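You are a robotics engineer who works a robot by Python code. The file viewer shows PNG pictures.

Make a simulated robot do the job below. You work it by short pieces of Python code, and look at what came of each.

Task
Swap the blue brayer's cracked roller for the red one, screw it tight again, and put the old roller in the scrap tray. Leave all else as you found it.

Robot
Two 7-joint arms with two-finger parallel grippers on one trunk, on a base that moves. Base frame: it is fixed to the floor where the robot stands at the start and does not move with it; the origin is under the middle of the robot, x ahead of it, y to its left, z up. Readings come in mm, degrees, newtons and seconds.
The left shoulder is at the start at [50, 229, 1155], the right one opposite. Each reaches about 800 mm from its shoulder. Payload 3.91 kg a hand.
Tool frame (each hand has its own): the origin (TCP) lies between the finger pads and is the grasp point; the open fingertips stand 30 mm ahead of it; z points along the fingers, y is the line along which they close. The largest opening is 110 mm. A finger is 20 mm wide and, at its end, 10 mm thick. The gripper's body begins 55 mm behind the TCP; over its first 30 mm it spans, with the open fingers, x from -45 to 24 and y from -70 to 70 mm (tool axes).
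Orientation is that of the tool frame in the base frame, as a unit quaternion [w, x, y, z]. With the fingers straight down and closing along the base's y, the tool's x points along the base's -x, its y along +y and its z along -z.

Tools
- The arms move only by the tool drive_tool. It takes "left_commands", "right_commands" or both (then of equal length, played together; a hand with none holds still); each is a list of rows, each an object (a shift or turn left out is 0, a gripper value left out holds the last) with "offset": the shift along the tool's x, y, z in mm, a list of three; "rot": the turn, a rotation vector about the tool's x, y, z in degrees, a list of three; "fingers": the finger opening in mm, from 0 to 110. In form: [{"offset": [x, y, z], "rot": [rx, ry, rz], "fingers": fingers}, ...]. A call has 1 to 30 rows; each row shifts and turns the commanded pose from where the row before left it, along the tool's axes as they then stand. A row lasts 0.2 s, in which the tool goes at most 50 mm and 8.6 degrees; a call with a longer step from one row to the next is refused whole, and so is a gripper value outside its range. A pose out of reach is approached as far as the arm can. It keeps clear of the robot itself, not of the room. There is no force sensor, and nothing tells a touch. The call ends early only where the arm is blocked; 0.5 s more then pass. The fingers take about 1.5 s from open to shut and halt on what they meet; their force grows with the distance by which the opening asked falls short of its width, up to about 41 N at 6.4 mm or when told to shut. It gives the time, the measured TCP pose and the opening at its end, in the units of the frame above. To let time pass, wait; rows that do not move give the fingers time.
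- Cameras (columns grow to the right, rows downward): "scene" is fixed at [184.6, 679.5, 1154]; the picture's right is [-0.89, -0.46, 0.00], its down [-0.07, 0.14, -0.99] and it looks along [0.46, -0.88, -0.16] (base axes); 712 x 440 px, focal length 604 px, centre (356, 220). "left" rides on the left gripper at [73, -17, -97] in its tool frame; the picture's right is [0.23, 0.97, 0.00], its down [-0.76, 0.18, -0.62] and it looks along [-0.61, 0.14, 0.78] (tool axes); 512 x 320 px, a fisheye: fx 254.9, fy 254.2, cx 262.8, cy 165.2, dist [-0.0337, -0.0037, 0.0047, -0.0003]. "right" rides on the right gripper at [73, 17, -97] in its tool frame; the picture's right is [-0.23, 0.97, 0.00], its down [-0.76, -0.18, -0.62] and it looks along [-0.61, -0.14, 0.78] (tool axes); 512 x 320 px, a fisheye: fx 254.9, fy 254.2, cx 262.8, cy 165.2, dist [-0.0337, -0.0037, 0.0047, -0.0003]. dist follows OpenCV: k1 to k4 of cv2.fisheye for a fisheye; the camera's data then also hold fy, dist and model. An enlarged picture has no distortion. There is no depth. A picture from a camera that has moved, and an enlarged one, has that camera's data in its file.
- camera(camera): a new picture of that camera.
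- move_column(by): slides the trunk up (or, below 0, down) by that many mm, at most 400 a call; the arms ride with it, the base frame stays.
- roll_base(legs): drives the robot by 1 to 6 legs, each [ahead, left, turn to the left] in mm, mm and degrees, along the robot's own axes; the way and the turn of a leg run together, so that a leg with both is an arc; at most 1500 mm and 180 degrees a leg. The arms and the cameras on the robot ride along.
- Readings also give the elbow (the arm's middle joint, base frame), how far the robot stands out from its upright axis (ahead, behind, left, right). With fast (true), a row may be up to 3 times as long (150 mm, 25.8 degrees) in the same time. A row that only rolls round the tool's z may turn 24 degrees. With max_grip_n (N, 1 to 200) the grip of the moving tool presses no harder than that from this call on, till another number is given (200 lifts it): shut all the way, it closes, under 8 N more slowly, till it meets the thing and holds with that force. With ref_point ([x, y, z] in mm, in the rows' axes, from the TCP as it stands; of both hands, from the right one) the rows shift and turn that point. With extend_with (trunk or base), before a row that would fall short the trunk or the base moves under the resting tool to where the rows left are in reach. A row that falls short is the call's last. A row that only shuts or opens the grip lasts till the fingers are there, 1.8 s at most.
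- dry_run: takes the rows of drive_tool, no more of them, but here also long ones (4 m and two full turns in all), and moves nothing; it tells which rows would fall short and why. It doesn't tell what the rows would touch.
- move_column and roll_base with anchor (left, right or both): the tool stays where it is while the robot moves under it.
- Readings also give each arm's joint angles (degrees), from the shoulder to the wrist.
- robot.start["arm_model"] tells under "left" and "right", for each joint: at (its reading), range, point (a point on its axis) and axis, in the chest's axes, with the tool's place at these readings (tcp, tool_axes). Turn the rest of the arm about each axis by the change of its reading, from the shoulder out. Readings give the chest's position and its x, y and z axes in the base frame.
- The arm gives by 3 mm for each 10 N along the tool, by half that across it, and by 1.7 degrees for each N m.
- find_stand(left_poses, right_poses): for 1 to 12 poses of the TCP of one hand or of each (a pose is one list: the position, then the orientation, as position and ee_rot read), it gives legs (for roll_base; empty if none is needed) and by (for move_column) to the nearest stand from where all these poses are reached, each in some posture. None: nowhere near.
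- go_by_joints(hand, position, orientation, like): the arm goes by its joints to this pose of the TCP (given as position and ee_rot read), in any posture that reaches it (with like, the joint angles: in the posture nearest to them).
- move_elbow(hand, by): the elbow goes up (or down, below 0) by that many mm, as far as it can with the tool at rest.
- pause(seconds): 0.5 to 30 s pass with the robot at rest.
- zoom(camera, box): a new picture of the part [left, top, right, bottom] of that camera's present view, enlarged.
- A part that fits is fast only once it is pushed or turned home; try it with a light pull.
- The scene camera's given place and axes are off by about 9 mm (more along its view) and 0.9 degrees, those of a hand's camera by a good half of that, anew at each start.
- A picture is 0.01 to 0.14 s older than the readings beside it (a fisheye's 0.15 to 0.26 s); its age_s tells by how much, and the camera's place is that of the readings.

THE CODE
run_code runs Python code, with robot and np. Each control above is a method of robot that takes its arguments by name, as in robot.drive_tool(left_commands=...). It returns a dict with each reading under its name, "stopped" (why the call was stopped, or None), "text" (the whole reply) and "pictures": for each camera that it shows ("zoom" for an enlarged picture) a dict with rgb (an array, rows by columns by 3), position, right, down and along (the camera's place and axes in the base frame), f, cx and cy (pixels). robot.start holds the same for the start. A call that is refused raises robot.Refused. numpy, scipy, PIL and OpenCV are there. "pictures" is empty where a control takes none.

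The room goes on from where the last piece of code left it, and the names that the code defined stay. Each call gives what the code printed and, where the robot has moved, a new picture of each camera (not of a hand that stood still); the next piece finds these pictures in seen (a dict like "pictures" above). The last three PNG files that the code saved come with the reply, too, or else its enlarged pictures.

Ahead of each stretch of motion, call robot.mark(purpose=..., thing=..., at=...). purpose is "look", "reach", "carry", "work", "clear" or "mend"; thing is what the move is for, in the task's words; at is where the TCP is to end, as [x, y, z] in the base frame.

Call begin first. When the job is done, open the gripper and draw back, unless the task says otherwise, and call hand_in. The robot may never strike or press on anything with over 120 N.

Request:
begin()

```text
The code runs in /workdir/runs/start0.
clock: 0.0
left_position: [405.3, 214.4, 1118.1]
left_ee_rot: [0.001, -0.001, 1.0, 0.0]
left_gripper_width: 109.9
left_joint angles: [101.3, 50.1, -74.9, 109.1, -74.7, 109.7, -117.3]
left_elbow: [258.9, 456.2, 1200.4]
right_position: [378.2, -174.8, 1065.5]
right_ee_rot: [0.0, 0.0, 1.0, 0.0]
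right_gripper_width: 109.8
right_joint angles: [80.6, 43.4, -58.6, 118.2, -84.0, 115.2, -105.8]
right_elbow: [285.5, -430.2, 1126.3]
trunk travel left (down, up): [-375.0, 128.0]
robot x, y, heading: [-0.3, -3.5, 0.1]
stands out: [451.0, 295.0, 521.0, 500.0]
chest position: [0.0, 0.2, 1154.3]
chest axes: [[1.0, 0.0, 0.0], [0.0, 1.0, 0.0], [0.0, 0.0, 1.0]]
at 0 s; pictures: scene, right, left
```

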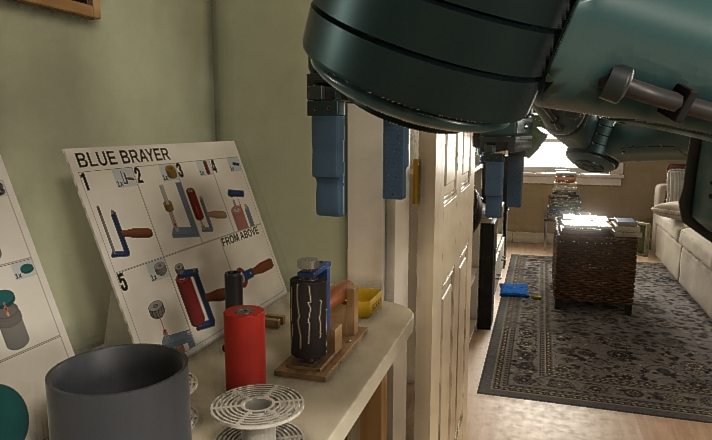

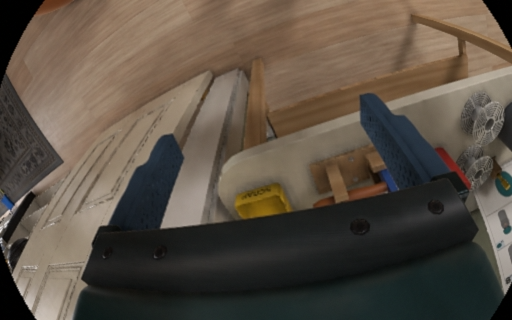

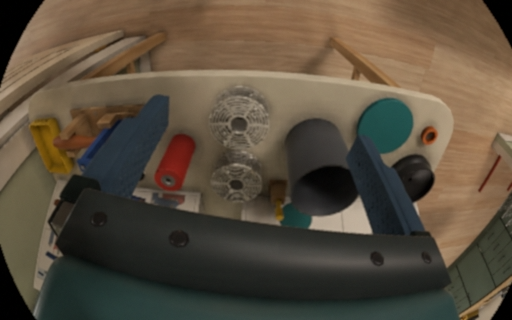

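```python
import cv2
from PIL import Image
def save(name, rgb, s=1):
    im=Image.fromarray(rgb)
    if s!=1: im=im.resize((int(im.width*s),int(im.height*s)),Image.LANCZOS)
    im.save(name)
print(robot.start.keys())
for k,v in robot.start['pictures'].items():
    print(k,{a:b for a,b in v.items() if a!='rgb'})
z=robot.zoom(camera='scene',box=[55,130,300,360]); print(z['text'])
save('a.png',z['pictures']['zoom']['rgb'])
z=robot.zoom(camera='scene',box=[210,240,410,400]); 
save('b.png',z['pictures']['zoom']['rgb'])
print({a:b for a,b in z['pictures']['zoom'].items() if a!='rgb'}, z['pictures']['zoom']['rgb'].shape)
print(robot.start['arm_model'])
```

```text
dict_keys(['stopped', 'text', 'clock', 'left_position', 'left_ee_rot', 'left_gripper_width', 'left_joint angles', 'left_elbow', 'right_position', 'right_ee_rot', 'right_gripper_width', 'right_joint angles', 'right_elbow', 'trunk travel left (down, up)', 'robot x, y, heading', 'stands out', 'chest position', 'chest axes', 'pictures', 'arm_model'])
scene {'position': array([ 184.6,  679.5, 1154. ]), 'right': array([-0.8872, -0.4614,  0.    ]), 'down': array([-0.0747,  0.1436, -0.9868]), 'along': array([ 0.4554, -0.8755, -0.1618]), 'f': 604.4, 'cx': 356.0, 'cy': 220.0, 'age_s': 0.078}
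right {'position': array([ 305.9, -156.5, 1162.5]), 'right': array([2.269e-01, 9.739e-01, 8.000e-04]), 'down': array([ 0.7614, -0.178 ,  0.6234]), 'along': array([ 0.6073, -0.1408, -0.7819]), 'f': 254.9, 'cx': 262.8, 'cy': 165.2, 'fy': 254.2, 'dist': array([-0.0337, -0.0037,  0.0047, -0.0003]), 'model': 'fisheye', 'age_s': 0.191}
left {'position': array([ 331.3,  196.3, 1215.7]), 'right': array([-0.2288,  0.9734, -0.001 ]), 'down': array([0.7611, 0.1795, 0.6233]), 'along': array([ 0.6069,  0.1418, -0.782 ]), 'f': 254.9, 'cx': 262.8, 'cy': 165.2, 'fy': 254.2, 'dist': array([-0.0337, -0.0037,  0.0047, -0.0003]), 'model': 'fisheye', 'age_s': 0.201}
1.91 times; it has an f, cx and cy of its own
{'position': array([ 184.6,  679.5, 1154. ]), 'right': array([-0.8872, -0.4614,  0.    ]), 'down': array([-0.0747,  0.1436, -0.9868]), 'along': array([ 0.4554, -0.8755, -0.1618]), 'f': 1662.2, 'cx': 482.5, 'cy': -55.0, 'age_s': 0.078} (440, 712, 3)
{'left': {'at': [101.29, 50.08, -74.9, 109.08, -74.66, 109.67, -117.32], 'range': [[-66.0, 170.0], [-23.0, 147.0], [-147.0, 147.0], [2.0, 144.0], [-164.0, 164.0], [-115.0, 115.0], [-172.0, 172.0]], 'point': [[50.0, 164.6, 0.0], [50.0, 229.0, 0.0], [108.5, 300.3, 11.7], [258.6, 454.4, 46.9], [316.4, 384.5, 84.3], [404.6, 213.9, 153.1], [404.6, 213.9, 98.1]], 'axis': [[0.0, -1.0, 0.0], [-0.1957, 0.0, 0.9807], [-0.6293, -0.7669, -0.1256], [0.3849, -0.1672, -0.9077], [-0.4323, 0.8362, -0.3374], [0.8882, 0.4594, 0.0006], [-0.0009, 0.0004, 1.0]], 'slides': [False, False, False, False, False, False, False], 'tcp': [404.8, 213.9, -36.9], 'tool_axes': [[-1.0, -0.0005, -0.0009], [-0.0005, 1.0, -0.0004], [0.0009, -0.0004, -1.0]]}, 'right': {'at': [80.6, 43.45, -58.55, 118.24, -84.05, 115.16, -105.77], 'range': [[-66.0, 170.0], [-23.0, 147.0], [-147.0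, 147.0], [2.0, 144.0], [-164.0, 164.0], [-115.0, 115.0], [-172.0, 172.0]], 'point': [[50.0, -164.6, 0.0], [50.0, -229.0, 0.0], [116.6, -293.0, -11.0], [285.3, -429.8, -28.4], [327.8, -352.4, 14.3], [378.0, -174.7, 101.1], [378.0, -174.7, 46.1]], 'axis': [[0.0, -1.0, 0.0], [-0.1633, 0.0, -0.9866], [0.7163, -0.6877, -0.1185], [-0.2147, -0.3788, 0.9002], [0.246, 0.871, 0.4252], [-0.9623, 0.2718, 0.0], [-0.0001, 0.0, -1.0]], 'slides': [False, False, False, False, False, False, False], 'tcp': [378.0, -174.8, -88.9], 'tool_axes': [[-1.0, 0.0001, 0.0001], [0.0001, 1.0, 0.0], [-0.0001, 0.0, -1.0]]}}
at 0 s; pictures: a.png, b.png
```

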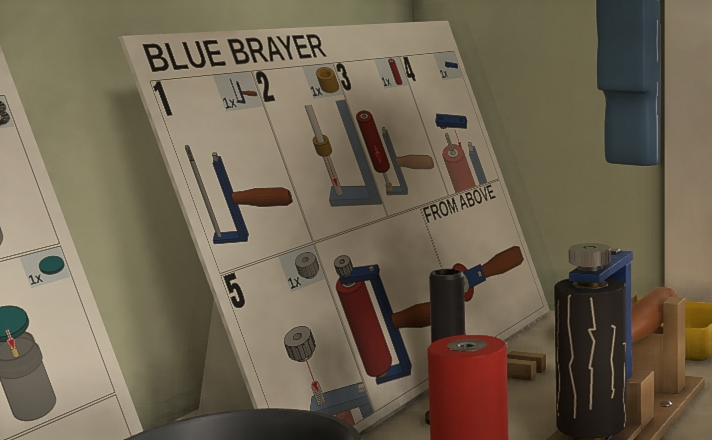

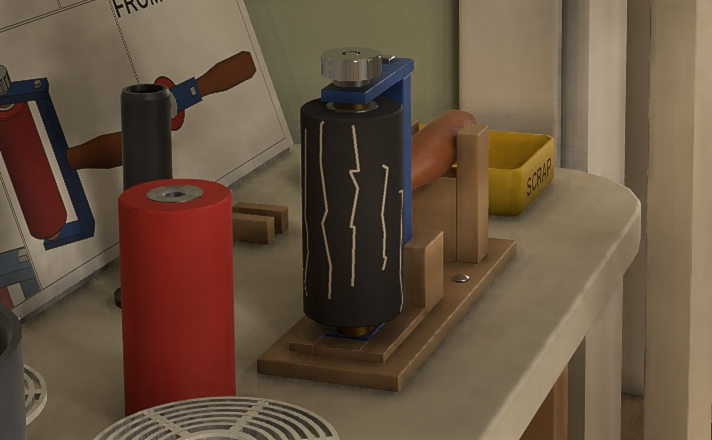

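```python
def zs(cam,box,name):
    z=robot.zoom(camera=cam,box=box); p=z['pictures']['zoom']; save(name,p['rgb']); return p
p1=zs('scene',[125,150,245,250],'a.png')
p2=zs('scene',[115,230,290,350],'b.png')
p3=zs('scene',[270,245,370,320],'c.png')
```

```text
at 0 s; pictures: a.png, b.png, c.png
```

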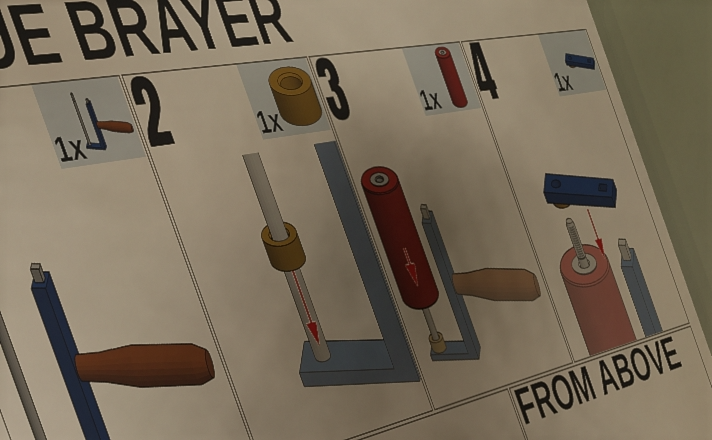

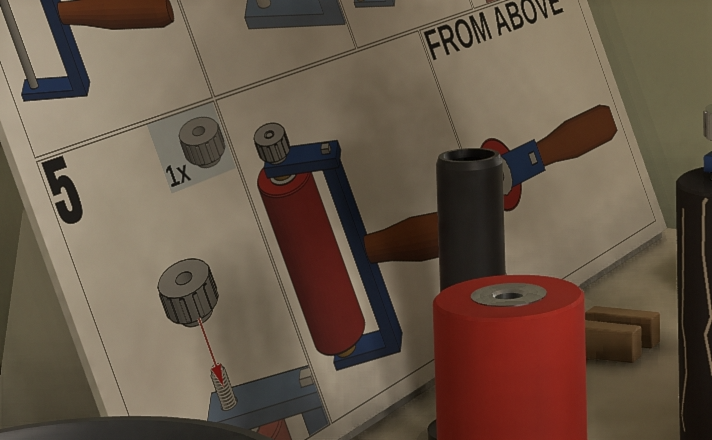

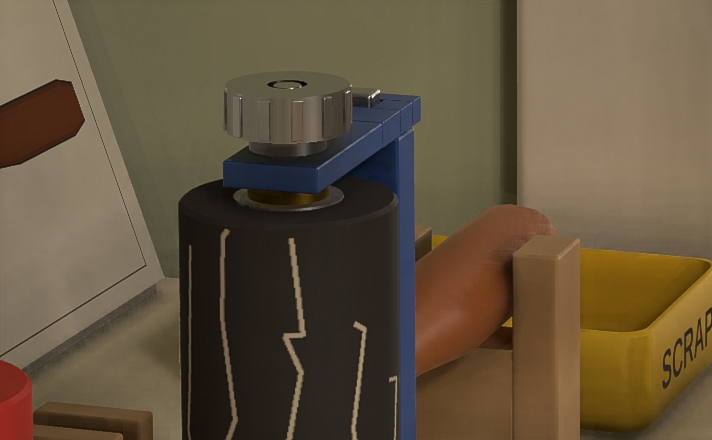

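```python
p4=zs('left',[20,80,220,230],'a.png')
p5=zs('right',[215,110,480,235],'b.png')
p6=zs('scene',[210,290,390,400],'c.png')
```

```text
at 0 s; pictures: a.png, b.png, c.png
```

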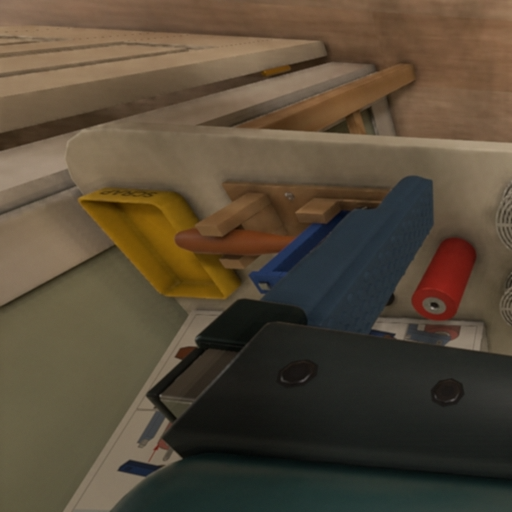

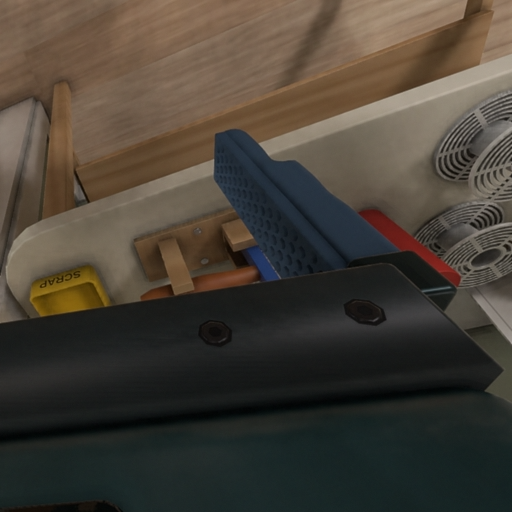

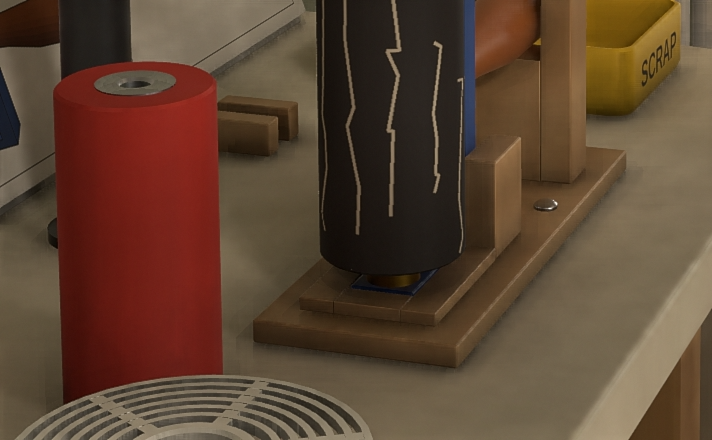

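```python
from scipy.spatial.transform import Rotation as Rot
from scipy.optimize import least_squares
np.set_printoptions(precision=2,suppress=True,linewidth=160)
def ray(p,u,v):
    if p.get('model')=='fisheye':
        K=np.array([[p['f'],0,p['cx']],[0,p['fy'],p['cy']],[0,0,1.]])
        x,y=cv2.fisheye.undistortPoints(np.array([[[u,v]]],float),K,np.array(p['dist'],float))[0,0]
    else:
        x=(u-p['cx'])/p['f']; y=(v-p['cy'])/p.get('fy',p['f'])
    d=np.array(p['along'])+x*np.array(p['right'])+y*np.array(p['down'])
    return np.array(p['position'],float), d/np.linalg.norm(d)
def proj(p,X):
    X=np.atleast_2d(np.array(X,float))-p['position']
    c=np.stack([X@p['right'],X@p['down'],X@p['along']],1)
    if p.get('model')=='fisheye':
        r=np.hypot(c[:,0],c[:,1]); th=np.arctan2(r,c[:,2]); k=p['dist']
        td=th*(1+k[0]*th**2+k[1]*th**4+k[2]*th**6+k[3]*th**8)
        return np.stack([p['cx']+p['f']*td*c[:,0]/r,p['cy']+p['fy']*td*c[:,1]/r],1)
    return np.stack([p['cx']+p['f']*c[:,0]/c[:,2],p['cy']+p.get('fy',p['f'])*c[:,1]/c[:,2]],1)
def tri(*rs):
    A=np.zeros((3,3));b=np.zeros(3)
    for o,d in rs:
        M=np.eye(3)-np.outer(d,d);A+=M;b+=M@o
    X=np.linalg.solve(A,b)
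    return X,[round(float(np.linalg.norm(np.cross(X-o,d))),1) for o,d in rs]
def onz(r,z):
    o,d=r; return o+d*(z-o[2])/d[2]
S0=robot.start['pictures']
print('red top',tri(ray(p6,136,82),ray(p4,434,305)))
print('peg',tri(ray(p3,366,93),ray(p4,264,286)))
print('screw',tri(ray(p6,546,205),ray(p4,290,196),ray(p5,199,232)))
print('plate corner near -y',tri(ray(p6,626,151),ray(p4,223,183),ray(p5,134,240)))
for p in (p4,p5): print({a:b for a,b in p.items() if a!='rgb'})
save('a.png',S0['left']['rgb'],2.5);save('b.png',S0['right']['rgb'],2.5);save('c.png',S0['scene']['rgb'],2)
```

```text
red top (array([633.53, 106.08, 921.29]), [4.7, 4.7])
peg (array([611.36, -43.57, 955.23]), [4.5, 4.5])
screw (array([579.1 , -70.07, 838.59]), [8.4, 10.7, 3.9])
plate corner near -y (array([ 581.  , -143.06,  834.53]), [8.8, 9.8, 3.6])
{'position': array([ 331.3,  196.3, 1215.7]), 'right': array([-0.23,  0.97, -0.  ]), 'down': array([0.76, 0.18, 0.62]), 'along': array([ 0.61,  0.14, -0.78]), 'f': 349.8, 'cx': 571.3, 'cy': 282.6, 'age_s': 0.201}
{'position': array([ 305.9, -156.5, 1162.5]), 'right': array([0.23, 0.97, 0.  ]), 'down': array([ 0.76, -0.18,  0.62]), 'along': array([ 0.61, -0.14, -0.78]), 'f': 353.2, 'cx': 68.8, 'cy': 239.9, 'age_s': 0.191}
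at 0 s; pictures: a.png, b.png, c.png
```

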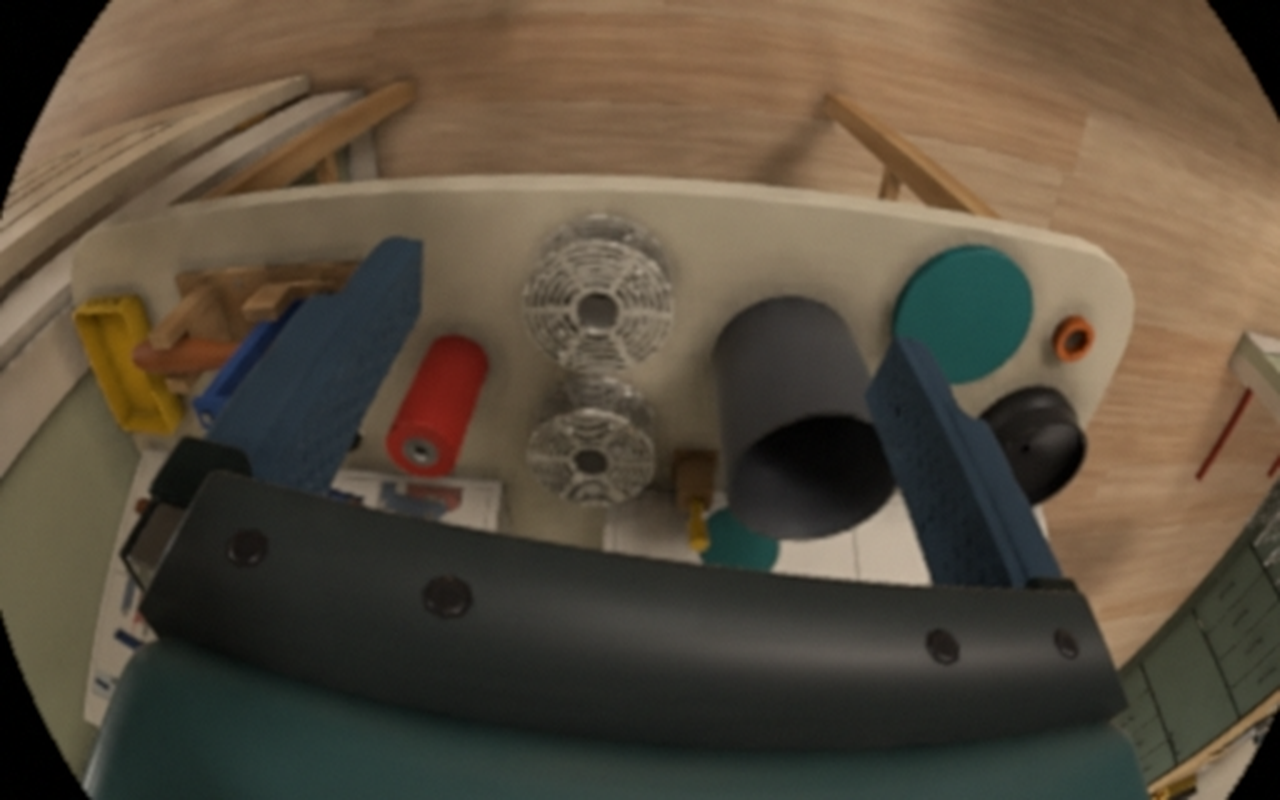

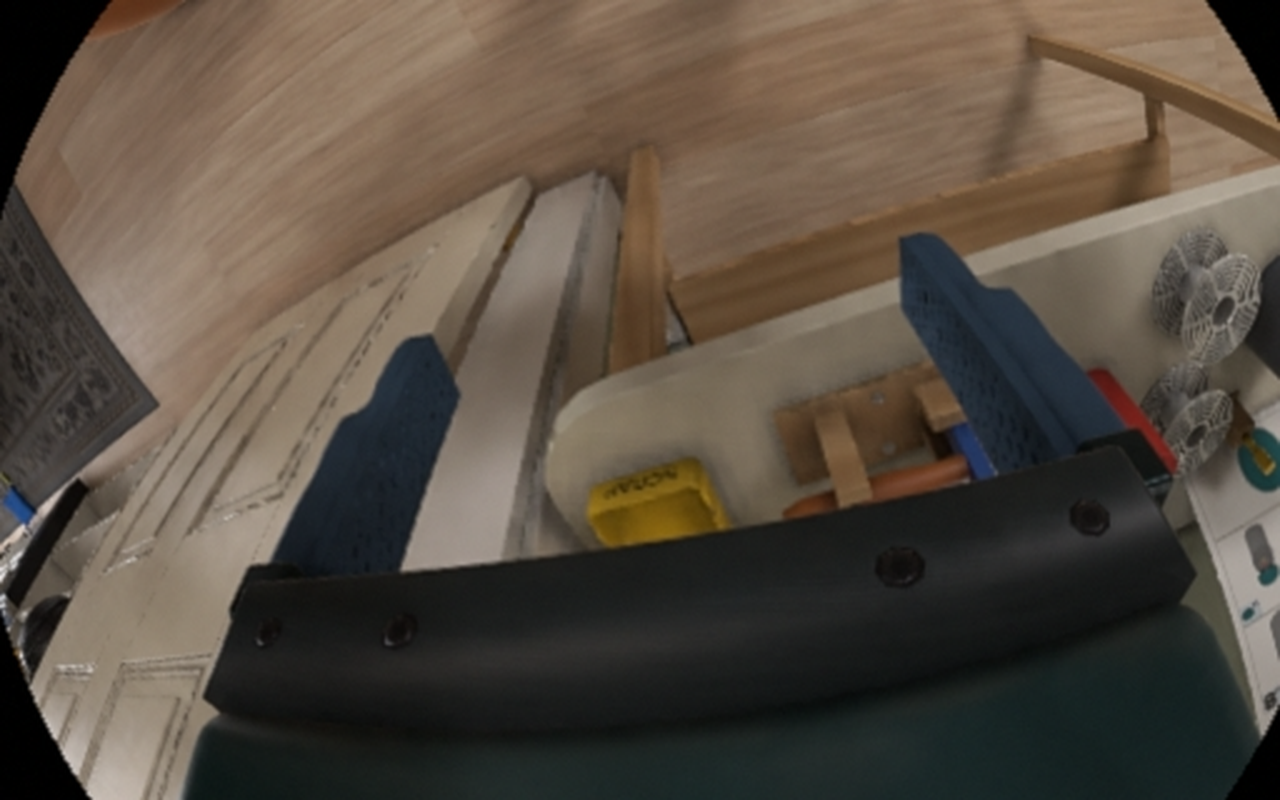

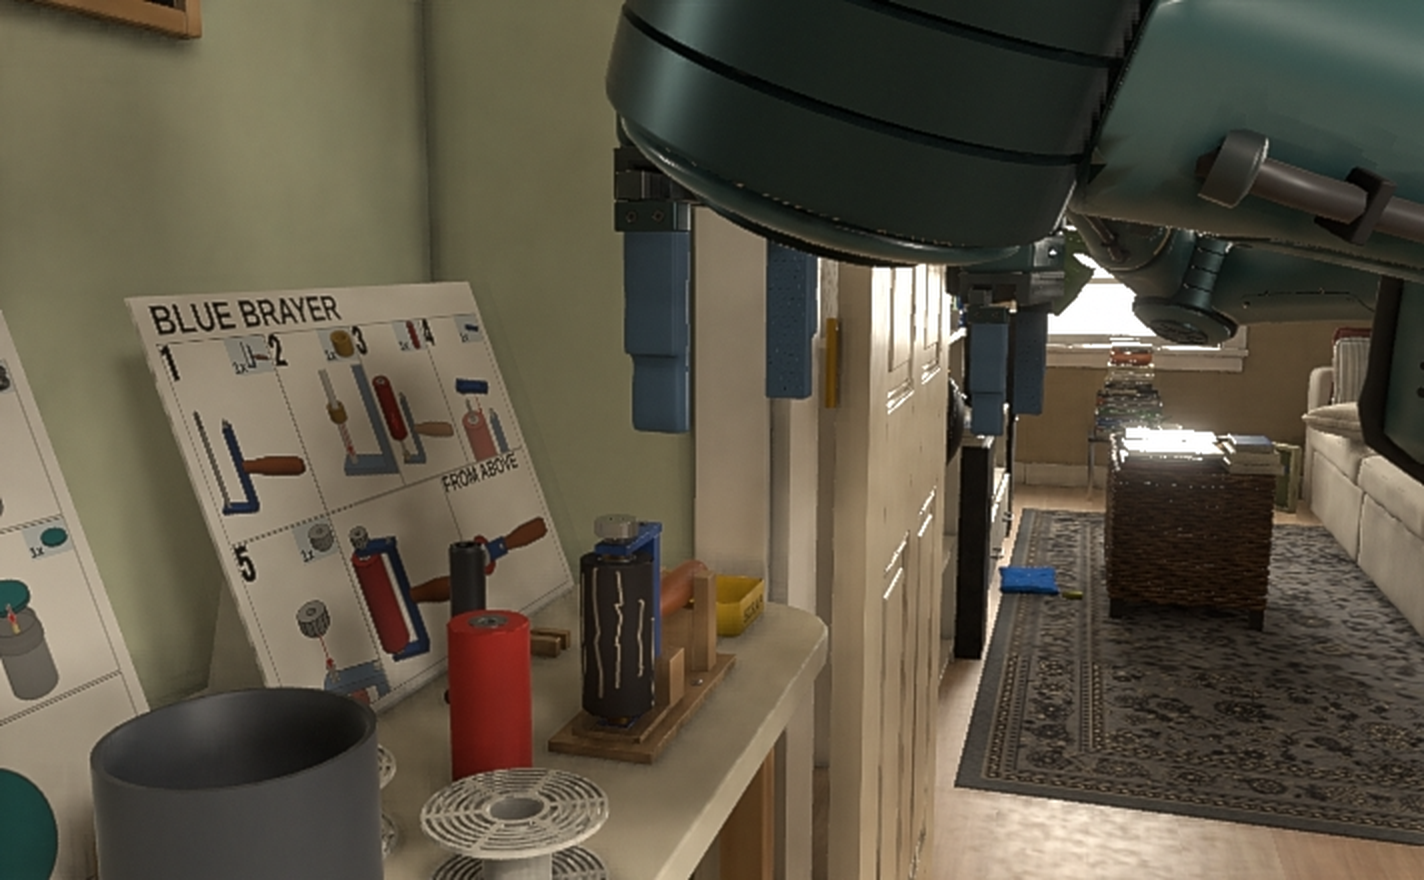

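```python
q1=zs('scene',[300,155,418,228],'a.png')
q2=zs('scene',[450,155,568,228],'b.png')
q3=zs('scene',[200,255,318,328],'c.png')
def tool(r,h):
    q=r[h+'_ee_rot']; return np.array(r[h+'_position'],float), Rot.from_quat([q[1],q[2],q[3],q[0]]).as_matrix()
for h,q in (('left',q1),('right',q2)):
    P,R=tool(robot.start,h)
    for y in (-65,-55,55,65):
        print(h,y,[proj(q,P+R@np.array([x,y,30]))[0] for x in (-10,10)])
```

```text
left -65 [array([587.53, 213.65]), array([704.86, 220.57])]
left -55 [array([562.04, 220.08]), array([680.79, 227.22])]
left 55 [array([219.55, 306.56]), array([356.21, 316.86])]
left 65 [array([181.39, 316.2 ]), array([319.91, 326.88])]
right -65 [array([401.61, 271.45]), array([482.55, 276.24])]
right -55 [array([392.43, 276.05]), array([474.06, 280.93])]
right 55 [array([278.36, 333.21]), array([368.5 , 339.33])]
right 65 [array([266.64, 339.09]), array([357.63, 345.34])]
at 0 s; pictures: a.png, b.png, c.png
```

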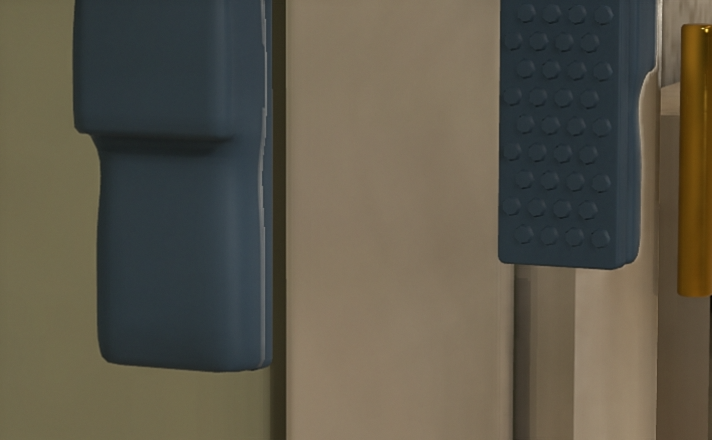

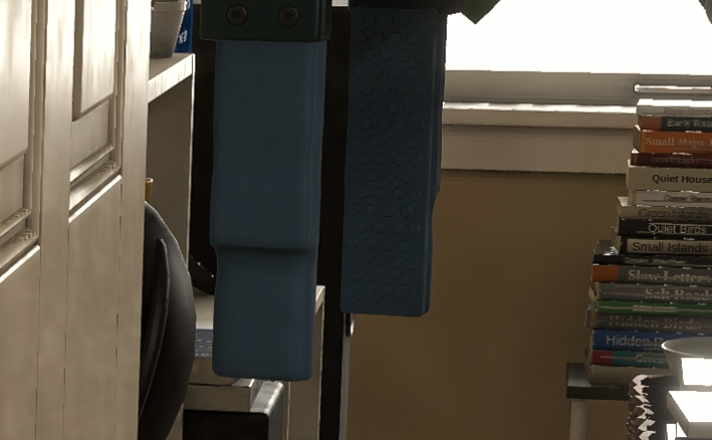

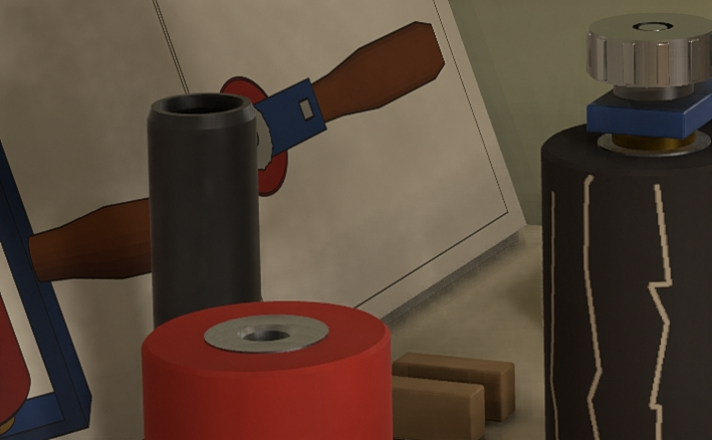

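```python
def zpair(cam,boxes,name):
    ps=[robot.zoom(camera=cam,box=b)['pictures']['zoom'] for b in boxes]
    save(name,np.hstack([np.clip((p['rgb']/255.)**0.6*255,0,255).astype(np.uint8) for p in ps])); return ps
fl=zpair('left',[[115,80,195,160],[330,120,410,200]],'a.png')
fr=zpair('right',[[125,115,205,195],[335,80,415,160]],'b.png')
for h,ps in (('left',fl),('right',fr)):
    P,R=tool(robot.start,h)
    for q,y in zip(ps,(-55,55)):
        print(h,y,q['rgb'].shape,q['f'],[proj(q,P+R@np.array([x,y,30]))[0] for x in (-10,10)])
```

```text
left -55 (512, 512, 3) 1196.7 [array([386.77, 329.46]), array([386.41, 176.27])]
left 55 (512, 512, 3) 1279.2 [array([ 67.19, 266.84]), array([139.79, 134.24])]
right -55 (512, 512, 3) 1323.1 [array([380.17, 288.91]), array([303.39, 149.91])]
right 55 (512, 512, 3) 1170.6 [array([ 99.28, 320.64]), array([ 99.63, 168.34])]
at 0 s; pictures: a.png, b.png
```

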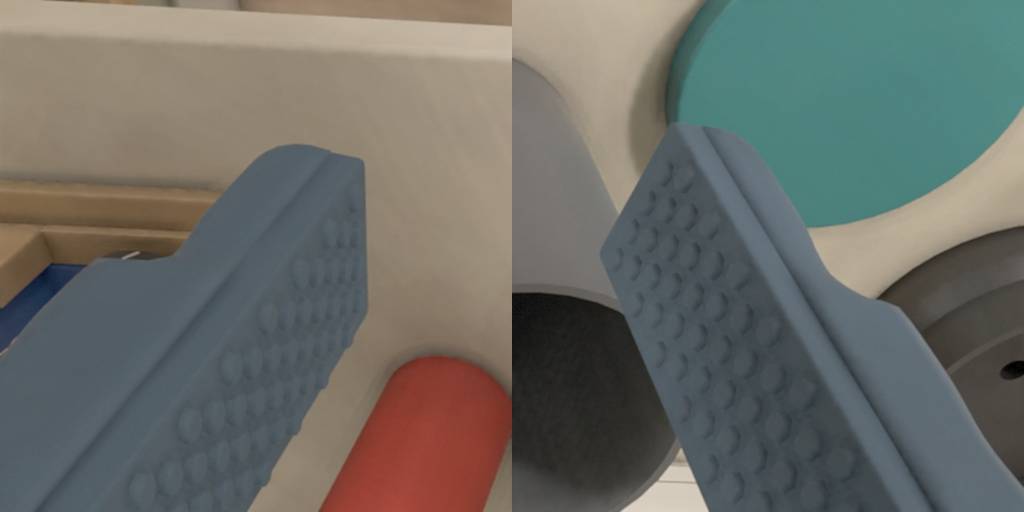

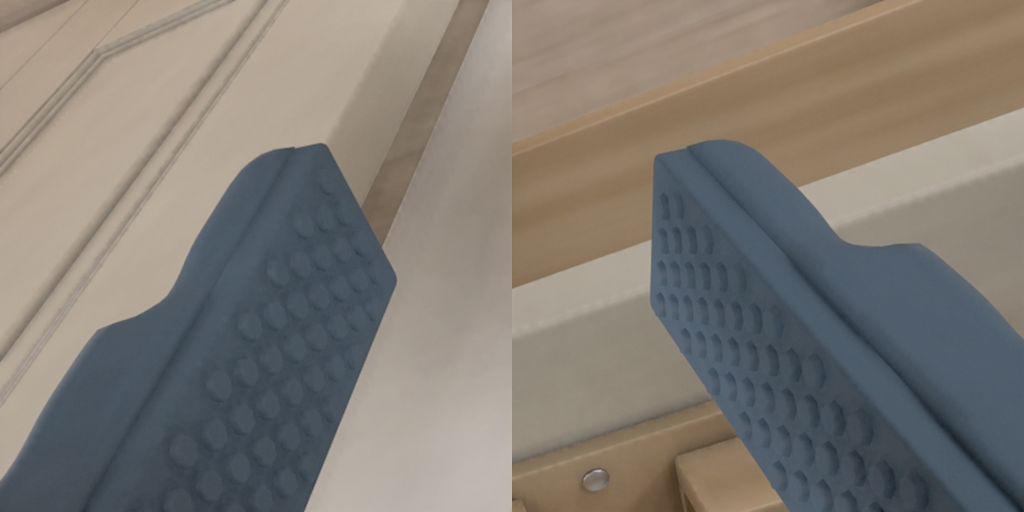

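```python
def camdat(p): return {a:(np.array(b,float) if a in('position','right','down','along','dist') else b) for a,b in p.items() if a!='rgb'}
CAL={c:np.zeros(6) for c in('scene','left','right')}
def corr(p,cam,cal=None):
    c=(cal or CAL)[cam]; q=camdat(p)
    Rn=np.stack([q['right'],q['down'],q['along']],1)
    U,_,V=np.linalg.svd(Rn); Rn=U@V
    Rt=Rn@Rot.from_rotvec(np.radians(c[3:])).as_matrix()
    q['position']=q['position']+Rn@c[:3]; q['right'],q['down'],q['along']=Rt.T
    return q
FIX=[]  # (cam,pic,uv,P,R,toolpoint)
PL,RL=tool(robot.start,'left'); PR,RR=tool(robot.start,'right')
def fx(cam,p,uv,P,R,t): FIX.append((cam,camdat(p),np.array(uv,float),P,R,np.array(t,float)))
fx('left',fl[0],(368,312),PL,RL,(-10,-55,30));fx('left',fl[0],(365,158),PL,RL,(10,-55,30))
fx('left',fl[1],(87,256),PL,RL,(-10,55,30));fx('left',fl[1],(160,122),PL,RL,(10,55,30))
fx('right',fr[0],(398,281),PR,RR,(-10,-55,30));fx('right',fr[0],(326,142),PR,RR,(10,-55,30))
fx('right',fr[1],(138,303),PR,RR,(-10,55,30));fx('right',fr[1],(142,155),PR,RR,(10,55,30))
fx('scene',q1,(498,263),PL,RL,(-10,-55,30));fx('scene',q1,(619,270),PL,RL,(10,-55,30));fx('scene',q1,(272,366),PL,RL,(10,55,30))
fx('scene',q2,(341,313),PR,RR,(-10,-55,30));fx('scene',q2,(424,317),PR,RR,(10,-55,30));fx('scene',q2,(311,378),PR,RR,(10,55,30))
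OBS={}
def ob(name,cam,p,uv,s=1.5): OBS.setdefault(name,[]).append((cam,camdat(p),np.array(uv,float),s))
ob('red','scene',q3,(266,333));ob('red','left',p4,(434,305),1)
ob('peg','scene',p3,(366,91),3);ob('peg','left',p4,(264,286),1.5)
ob('screw','scene',p6,(546,204));ob('screw','left',p4,(290,196),1);ob('screw','right',fr[1],(84,480))
ob('pc','scene',p6,(626,151));ob('pc','left',p4,(223,183));ob('pc','right',p5,(134,240))
ob('reel1','scene',S0['scene'],(258,403.5),.7);ob('reel1','left',S0['left'],(239,125),.6);ob('reel1','right',S0['right'],(489.5,123.5),.6)
ob('reel2','left',S0['left'],(236.6,184.4),.6);ob('reel2','right',p5,(654,258),1.5)
PTS={}
def BA(verbose=True):
    global CAL,NU
    names=[n for n in OBS if len(OBS[n])>1]
    X0=[tri(*[ray(corr(p,c),*uv) for c,p,uv,s in OBS[n]])[0] for n in names]
    x0=np.concatenate([CAL['scene'],CAL['left'],CAL['right'],[0,0]]+X0)
    def res(x,det=False):
        cal={'scene':x[:6],'left':x[6:12],'right':x[12:18]}; out=[];D=[]
        out+= [x[:6]/[5,5,8,.6,.6,.6],x[6:12]/[3,3,4,.35,.35,.35],x[12:18]/[3,3,4,.35,.35,.35],x[18:20]/0.7]
        for cam,p,uv,P,R,t in FIX:
            tt=t+np.array([0,np.sign(t[1])*x[18],x[19]]); q=corr(p,cam,cal); X=P+R@tt
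            d=np.linalg.norm(X-q['position']); e=(proj(q,X)[0]-uv)*d/p['f']
            out.append(e/(0.6 if cam=='scene' else 0.3)); D.append(('fix',cam,e))
        for i,n in enumerate(names):
            X=x[20+3*i:23+3*i]
            for cam,p,uv,s in OBS[n]:
                q=corr(p,cam,cal); d=np.linalg.norm(X-q['position']); e=(proj(q,X)[0]-uv)*d/p['f']
                sig=np.hypot(s*d/p['f'],0 if cam=='scene' else np.hypot(0.3,d*0.0012))
                out.append(e/sig); D.append((n,cam,e))
        return D if det else np.concatenate(out)
    r=least_squares(res,x0,loss='soft_l1',f_scale=2); x=r.x
    CAL={'scene':x[:6],'left':x[6:12],'right':x[12:18]}; NU=x[18:20]
    cov=np.linalg.inv(r.jac.T@r.jac); sd=np.sqrt(np.diag(cov))
    for i,n in enumerate(names): PTS[n]=x[20+3*i:23+3*i]; print(n,PTS[n],'sd',sd[20+3*i:23+3*i])
    print(CAL,NU,'cost',r.cost)
    if verbose:
        for d in res(x,True):
            if np.linalg.norm(d[2])>0.8: print(d)
BA()
```

```text
red [618.   110.3  935.54] sd [2.27 1.57 2.01]
peg [590.17 -26.83 972.16] sd [2.23 2.54 1.86]
screw [574.   -74.12 844.47] sd [1.61 1.22 2.03]
pc [ 575.15 -144.64  842.61] sd [1.88 2.06 2.17]
reel1 [529.56 205.2  877.03] sd [1.6  1.25 2.24]
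reel2 [567.64 215.17 969.37] sd [2.23 1.18 2.43]
{'scene': array([ 6.13, -3.68,  3.73,  0.29,  0.47, -0.21]), 'left': array([-0.22,  0.12,  1.83, -0.49,  0.  ,  0.09]), 'right': array([-2.81,  1.57, -0.78,  0.07, -0.24,  0.04])} [1.63 0.09] cost 12.955978456724862
('pc', 'right', array([0.82, 2.29]))
('reel1', 'right', array([0.37, 1.64]))
('reel2', 'left', array([-0.33,  1.14]))
('reel2', 'right', array([-0.05, -3.81]))
at 0 s; pictures: none, as the robot has not moved
```

```python
OBS['reel2'][1]=('right',camdat(p5),np.array((487,258.)),1.5)
BA()
sc=lambda p: corr(p,'scene')
def onx(r,x):
    o,d=r; return o+d*(x-o[0])/d[0]
zb=PTS['pc'][2]-8
print('bench z',zb)
for n,p,uv in [('plate c1 top',p6,(254,320)),('plate c2 top',p6,(457,345)),('plate c3',p6,(626,151))]: print(n,onz(ray(sc(p),*uv),PTS['pc'][2]))
for n,p,uv in [('plate c2 bot',p6,(457,367)),('strip1 bot',p6,(268,156)),('strip1 bot r',p6,(278,152)),('strip2 bot',p6,(290,141)),('post base L',p6,(48,240)),('tray c',p6,(622,113)),('sheet corner',q3,(527,226))]: print(n,onz(ray(sc(p),*uv),zb))
for z in (975,980,985,990): print('nut',onz(ray(sc(p3),287,84),z),'post',onz(ray(sc(q3),203,103),z-30))
for uv in [(81,197),(158,191),(228,297),(166,296)]: print('tray',onz(ray(corr(p4,'left'),*uv),zb+28))
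for uv in [(192,311),(483,321),(389,301),(130,128),(500,145)]: print('left on bench',onz(ray(corr(p4,'left'),*uv),zb))
def quat(R):
    q=Rot.from_matrix(R).as_quat(); return [q[3],q[0],q[1],q[2]]
R0=np.diag([-1.,1,-1])
def Rz(a): return Rot.from_euler('z',a,degrees=True).as_matrix()
def pose(P,R): return list(map(float,P))+list(map(float,quat(R)))
print(robot.find_stand(left_poses=[pose([592,10,1005],R0),pose([592,10,1100],R0),pose([618,110,930],Rz(90)@R0)],right_poses=[pose([592,10,1005],R0),pose([592,10,1100],R0),pose([680,-60,880],Rz(90)@R0),pose([640,-230,930],R0)])['text'])
```

```text
red [617.54 110.47 935.92] sd [2.26 1.57 2.  ]
peg [589.74 -26.48 972.45] sd [2.22 2.52 1.85]
screw [573.76 -73.9  844.88] sd [1.61 1.21 2.02]
pc [ 574.85 -144.32  843.02] sd [1.87 2.05 2.16]
reel1 [529.32 205.26 877.55] sd [1.59 1.24 2.23]
reel2 [655.3  222.33 876.4 ] sd [3.3  1.71 3.43]
{'scene': array([ 5.94, -3.62,  4.59,  0.3 ,  0.5 , -0.19]), 'left': array([-0.22,  0.19,  1.87, -0.46,  0.  ,  0.08]), 'right': array([-3.06,  1.66, -0.79,  0.1 , -0.17,  0.12])} [1.62 0.1 ] cost 10.797390084571298
('red', 'left', array([0.11, 0.86]))
('pc', 'right', array([0.88, 2.26]))
('reel1', 'right', array([0.2 , 1.19]))
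('reel2', 'right', array([-0.04, -1.99]))
bench z 835.0192920872876
plate c1 top [610.1   60.96 843.02]
plate c2 top [541.68  47.45 843.02]
plate c3 [ 575.15 -144.73  843.02]
plate c2 bot [542.38  46.29 835.02]
strip1 bot [709.85 -93.05 835.02]
strip1 bot r [709.02 -98.94 835.02]
strip2 bot [ 712.31 -112.5   835.02]
post base L [728.7   20.12 835.02]
tray c [ 607.91 -208.52  835.02]
sheet corner [ 812.41 -276.05  835.02]
nut [603.75 -14.34 975.  ] post [724.58  -5.47 945.  ]
nut [592.15   4.53 980.  ] post [711.76  10.53 950.  ]
nut [580.54  23.41 985.  ] post [698.95  26.53 955.  ]
nut [568.94  42.29 990.  ] post [686.14  42.52 960.  ]
tray [ 614.58 -280.94  863.02]
tray [ 587.81 -196.63  863.02]
tray [ 738.56 -180.22  863.02]
tray [ 755.42 -260.11  863.02]
left on bench [ 814.2  -273.02  835.02]
left on bench [736.48 151.89 835.02]
left on bench [726.09  15.44 835.02]
left on bench [ 536.11 -221.83  835.02]
left on bench [466.6  150.2  835.02]
legs: [[225.0, 0.0, 0.0]]
by: 0.0
at 0 s; pictures: scene
```

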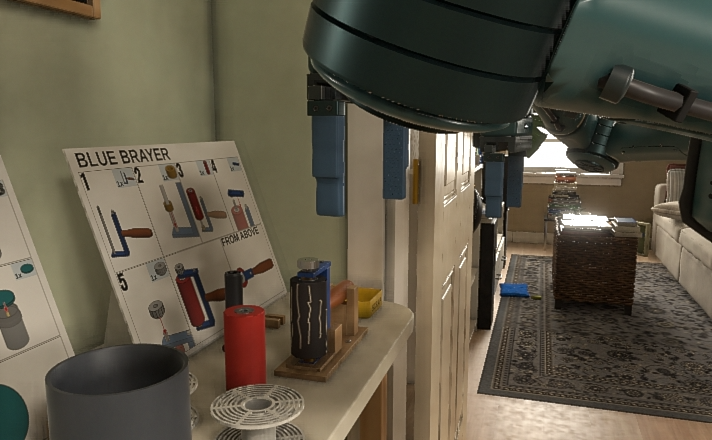

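```python
cl=corr(S0['left'],'left'); cr=corr(S0['right'],'right')
for n,uv in [('leg R foot',(162,36)),('leg L foot',(332,40)),('door foot',(122,31))]: print('L',n,onz(ray(cl,*uv),0))
for n,uv in [('leg R foot',(257,59)),('leg L foot',(413,16)),('door foot a',(210,71)),('door foot b',(128,111)),('door foot c',(70,170)),('jamb',(238,69))]: print('R',n,onz(ray(cr,*uv),0))
for n,uv in [('edge',(240,70)),('edge L',(430,95)),('edge R',(60,84))]: print('L',n,onz(ray(cl,*uv),835))
print('tank rim',tri(ray(cl,322,191),ray(corr(S0['scene'],'scene'),117,368)))
AM=robot.start['arm_model']
def fk(h,q):
    m=AM[h]; R=np.eye(3); t=np.zeros(3); pts=[]
    for a0,a,p,ax in zip(m['at'],q,m['point'],m['axis']):
        p=np.array(p); ax=np.array(ax)/np.linalg.norm(ax); Rj=Rot.from_rotvec(np.radians(a-a0)*ax).as_matrix()
        pts.append(R@p+t); t=R@(p-Rj@p)+t; R=R@Rj
    return R@np.array(m['tcp'])+t, R@np.array(m['tool_axes']).T, pts
def ik(h,P,R,q0,chest):
    m=AM[h]; lo,hi=np.array(m['range']).T; q0=np.clip(q0,lo+.1,hi-.1)
    def f(q):
        p,r,_=fk(h,q); return np.concatenate([p+chest-P,np.degrees(Rot.from_matrix(r@R.T).as_rotvec())*3,(q-q0)*0.01])
    s=least_squares(f,q0,bounds=(lo,hi)); return s.x,np.linalg.norm(s.fun[:6]),fk(h,s.x)[2][3]+chest
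for dx,dz in ((130,40),(160,40)):
  ch=np.array([dx,0,1154.3+dz]); print(ch)
  for h,P,a in [('left',(584,15,1003),0),('left',(584,15,1080),0),('right',(588,-10,990),100),('right',(588,-10,990),-80),('right',(735,-95,872),100),('right',(735,-95,872),-80),('right',(617,110,925),100),('right',(617,110,1080),100),('right',(584,15,1090),100),('right',(675,-230,930),100)]:
    print(h,P,a,*ik(h,np.array(P),Rz(a)@R0,np.array(AM[h]['at']),ch))
```

```text
L leg R foot [ 608.38 -245.9     0.  ]
L leg L foot [460.9  567.05   0.  ]
L door foot [ 592.63 -482.      0.  ]
R leg R foot [ 590.19 -254.55    0.  ]
R leg L foot [465.87 557.07   0.  ]
R door foot a [ 590.01 -485.01    0.  ]
R door foot b [  656.01 -1015.36     0.  ]
R door foot c [  911.63 -1821.01     0.  ]
R jamb [ 616.85 -352.93    0.  ]
L edge [456.31 189.36 835.  ]
L edge L [396.47 531.44 835.  ]
L edge R [ 521.29 -172.12  835.  ]
tank rim (array([567.31, 340.96, 956.45]), [2.8, 2.8])
[ 130.     0.  1194.3]
left (584, 15, 1003) 0 [  87.34   16.48  -86.86   90.71  -92.53   92.41 -105.89] 0.0013382832556825546 [ 482.67  297.83 1181.27]
left (584, 15, 1080) 0 [  95.13   15.76  -82.93   88.93  -85.17   98.53 -106.16] 0.0013982743906190691 [ 482.33  294.15 1223.84]
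right (588, -10, 990) 100 [ 118.95    7.73 -127.26  107.7   -90.     50.7  -172.  ] 68.72992172211264 [ 456.52 -254.99 1333.42]
right (588, -10, 990) -80 [  71.42   12.35  -68.63   88.94 -109.23  106.02  -29.57] 0.003205695372548504 [ 473.12 -277.1  1103.42]
right (735, -95, 872) 100 [ 104.24    7.66 -147.     84.83 -110.82   28.02 -172.  ] 98.5756687524614 [ 483.31 -259.62 1253.97]
right (735, -95, 872) -80 [  71.5     6.05  -75.31   40.51 -111.42   83.99  -66.79] 0.0071572884912759465 [ 475.86 -242.46 1100.62]
right (617, 110, 925) 100 [ 105.98  -10.53 -126.77   83.88  -89.99   48.38 -172.  ] 73.67065666502909 [ 473.49 -156.69 1265.89]
right (617, 110, 1080) 100 [ 106.47   -1.24  -97.92   85.41  -89.99   77.88 -172.  ] 89.60834835008467 [ 477.58 -202.54 1279.39]
right (584, 15, 1090) 100 [ 102.67   12.98  -90.07  100.91  -90.     89.75 -172.  ] 78.89595297410546 [ 479.1  -279.19 1261.49]
right (675, -230, 930) 100 [ 114.69   29.44 -147.    106.45 -119.95   39.4  -172.  ] 103.19879491922006 [ 437.11 -371.94 1294.07]
[ 160.     0.  1194.3]
left (584, 15, 1003) 0 [  86.91   18.07  -86.62   97.88  -92.58   92.8  -100.34] 0.001330864957645733 [ 510.55  306.21 1179.23]
left (584, 15, 1080) 0 [  95.11   17.39  -82.44   96.12  -84.12   98.48 -100.51] 0.0012218754036367383 [ 510.34  302.79 1223.73]
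right (588, -10, 990) 100 [ 115.22   10.68 -120.98  110.62  -90.     58.17 -172.  ] 58.69578146821809 [ 492.84 -269.66 1316.12]
right (588, -10, 990) -80 [  69.48   13.63  -68.18   96.2  -108.97  107.85  -24.29] 0.003425524271966939 [ 498.84 -284.01 1094.12]
right (735, -95, 872) 100 [ 106.12    8.04 -147.     89.83 -109.21   29.64 -172.  ] 88.9225889781574 [ 510.98 -261.69 1263.82]
right (735, -95, 872) -80 [  68.1    12.43  -73.48   55.8  -114.01   87.13  -59.14] 0.003879369188770535 [ 496.82 -276.99 1085.09]
right (617, 110, 925) 100 [ 104.74   -9.35 -123.07   86.87  -89.99   52.79 -172.  ] 63.28493887914667 [ 505.96 -162.18 1260.88]
right (617, 110, 1080) 100 [ 103.47   -1.14  -92.91   87.65  -89.99   83.79 -172.  ] 77.56392828198605 [ 511.26 -202.89 1265.39]
right (584, 15, 1090) 100 [  97.27   12.57  -82.95  103.3   -90.     97.28 -172.  ] 65.889520030943 [ 514.1  -277.11 1235.55]
right (675, -230, 930) 100 [ 116.18   30.58 -147.    111.43 -118.63   42.33 -172.  ] 96.05534448542097 [ 461.84 -377.38 1299.43]
at 0 s; pictures: none, as the robot has not moved
```

```python
robot.mark(purpose='reach',thing='knurled nut of the blue brayer',at=[548,-175,1065])
ST=robot.roll_base(legs=[[170,0,0]])
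print(ST['text'])
```

```text
clock: 1.8
left_position: [577.4, 213.8, 1119.9]
left_ee_rot: [0.001, -0.001, 1.0, 0.0]
left_gripper_width: 109.9
left_joint angles: [101.3, 50.1, -74.9, 109.1, -74.7, 109.7, -117.3]
left_elbow: [432.0, 454.5, 1202.6]
right_position: [552.0, -175.7, 1065.8]
right_ee_rot: [0.0, 0.0, 1.0, 0.0]
right_gripper_width: 109.8
right_joint angles: [80.6, 43.4, -58.6, 118.2, -84.1, 115.2, -105.8]
right_elbow: [460.6, -430.1, 1128.8]
trunk travel left (down, up): [-375.0, 128.0]
robot x, y, heading: [170.7, 0.1, -0.0]
stands out: [451.0, 295.0, 521.0, 500.0]
chest position: [173.5, -0.6, 1155.6]
chest axes: [[1.0, 0.0, -0.0002], [0.0, 1.0, 0.0], [0.0002, 0.0, 1.0]]
at 2 s; pictures: scene, right, left
```

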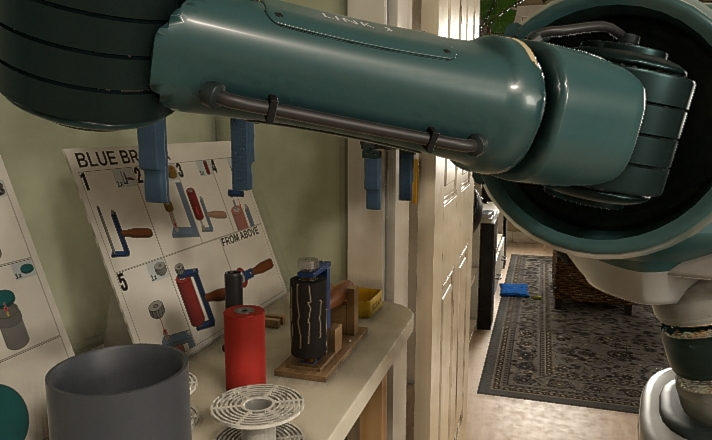

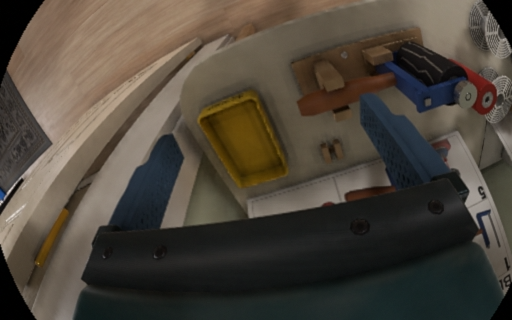

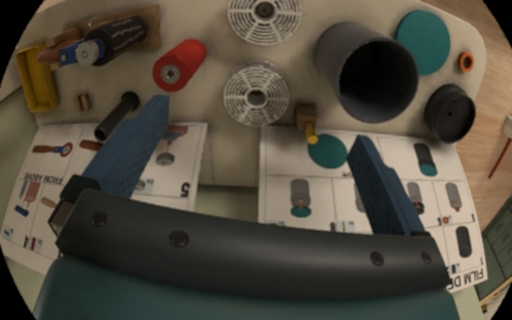

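```python
def br(rgb,g=0.65): return np.clip((rgb/255.)**g*255,0,255).astype(np.uint8)
def zs(cam,box,name=None,g=0.7):
    p=robot.zoom(camera=cam,box=[float(b) for b in box])['pictures']['zoom']
    if name: save(name,br(p['rgb'],g))
    return p
S1=dict(seen)
a1=zs('right',[412,50,502,140],'a.png')
a2=zs('left',[48,10,138,100],'b.png')
a3=zs('left',[85,40,205,160],'c.png')
for p in (a1,a2,a3): print(p['rgb'].shape,p['f'],p['cx'],p['cy'],p['position'])
```

```text
(512, 512, 3) 501.9 -339.6 490.2 [ 479.5 -157.7 1163. ]
(512, 512, 3) 530.0 805.2 624.5 [ 505.5  197.6 1216.3]
(512, 512, 3) 682.6 669.8 499.5 [ 505.5  197.6 1216.3]
at 2 s; pictures: a.png, b.png, c.png
```

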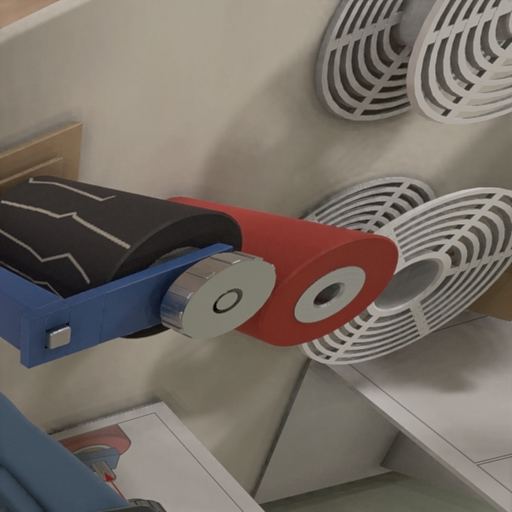

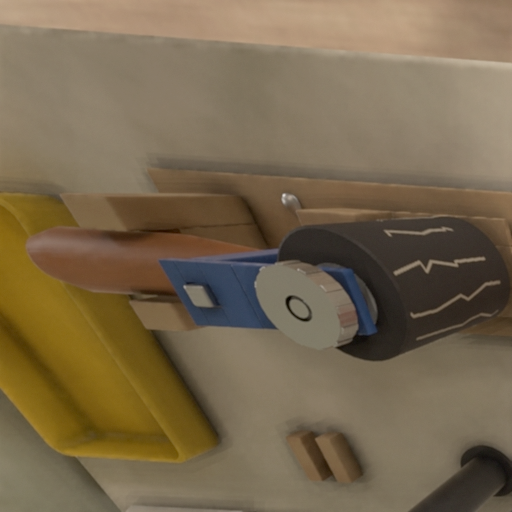

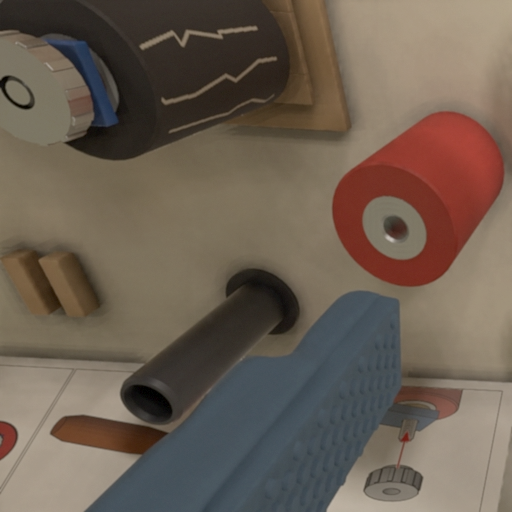

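```python
ob('nut','right',a1,(227.5,301),1);ob('nut','left',a2,(298.5,307.5),1);ob('nut','scene',p3,(287,84),1.5)
OBS['peg']=[];ob('peg','right',a1,(60,337),1);ob('peg','left',a2,(197,296),1);ob('peg','scene',p3,(362,91),4)
ob('red','right',a1,(330,294),1);ob('red','left',a3,(395,227),1)
ob('post','left',a3,(146,401),1.5);ob('post','scene',q3,(203,103),1.5)
ob('screw','left',a2,(288,199),1.5)
ob('pc','left',a2,(149,170),1.5)
a4=zs('right',[185,45,375,200],'a.png')
a5=zs('right',[280,25,430,125],'b.png')
OBS['pc']=[o for o in OBS['pc'] if o[0]!='right']
BA()
```

```text
red [616.32 111.04 937.  ] sd [0.77 0.72 1.36]
peg [589.91 -25.85 973.24] sd [0.63 0.6  1.18]
screw [572.74 -73.79 846.14] sd [0.95 0.96 1.52]
pc [ 575.16 -143.71  843.87] sd [1.28 2.21 1.8 ]
reel1 [528.93 205.08 878.64] sd [1.1  1.04 1.61]
reel2 [654.46 221.89 877.6 ] sd [2.72 1.59 2.9 ]
nut [582.1   19.94 984.76] sd [0.58 0.58 1.13]
post [715.18   4.72 949.09] sd [1.61 1.52 1.81]
{'scene': array([ 5.49, -3.34,  6.91,  0.34,  0.56, -0.12]), 'left': array([-0.04, -0.01,  2.1 , -0.52, -0.07,  0.16]), 'right': array([-3.39,  1.84, -0.52,  0.17, -0.06,  0.17])} [1.52 0.08] cost 15.650651914913334
('red', 'left', array([0.7 , 0.79]))
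('peg', 'left', array([ 0.31, -0.89]))
('screw', 'left', array([1.6, 1.3]))
('pc', 'scene', array([-0.75,  0.29]))
('pc', 'left', array([0.01, 1.14]))
('pc', 'left', array([-0.96, -1.7 ]))
('reel1', 'right', array([0.27, 1.4 ]))
('reel2', 'right', array([-0.04, -1.74]))
at 2 s; pictures: a.png, b.png
```

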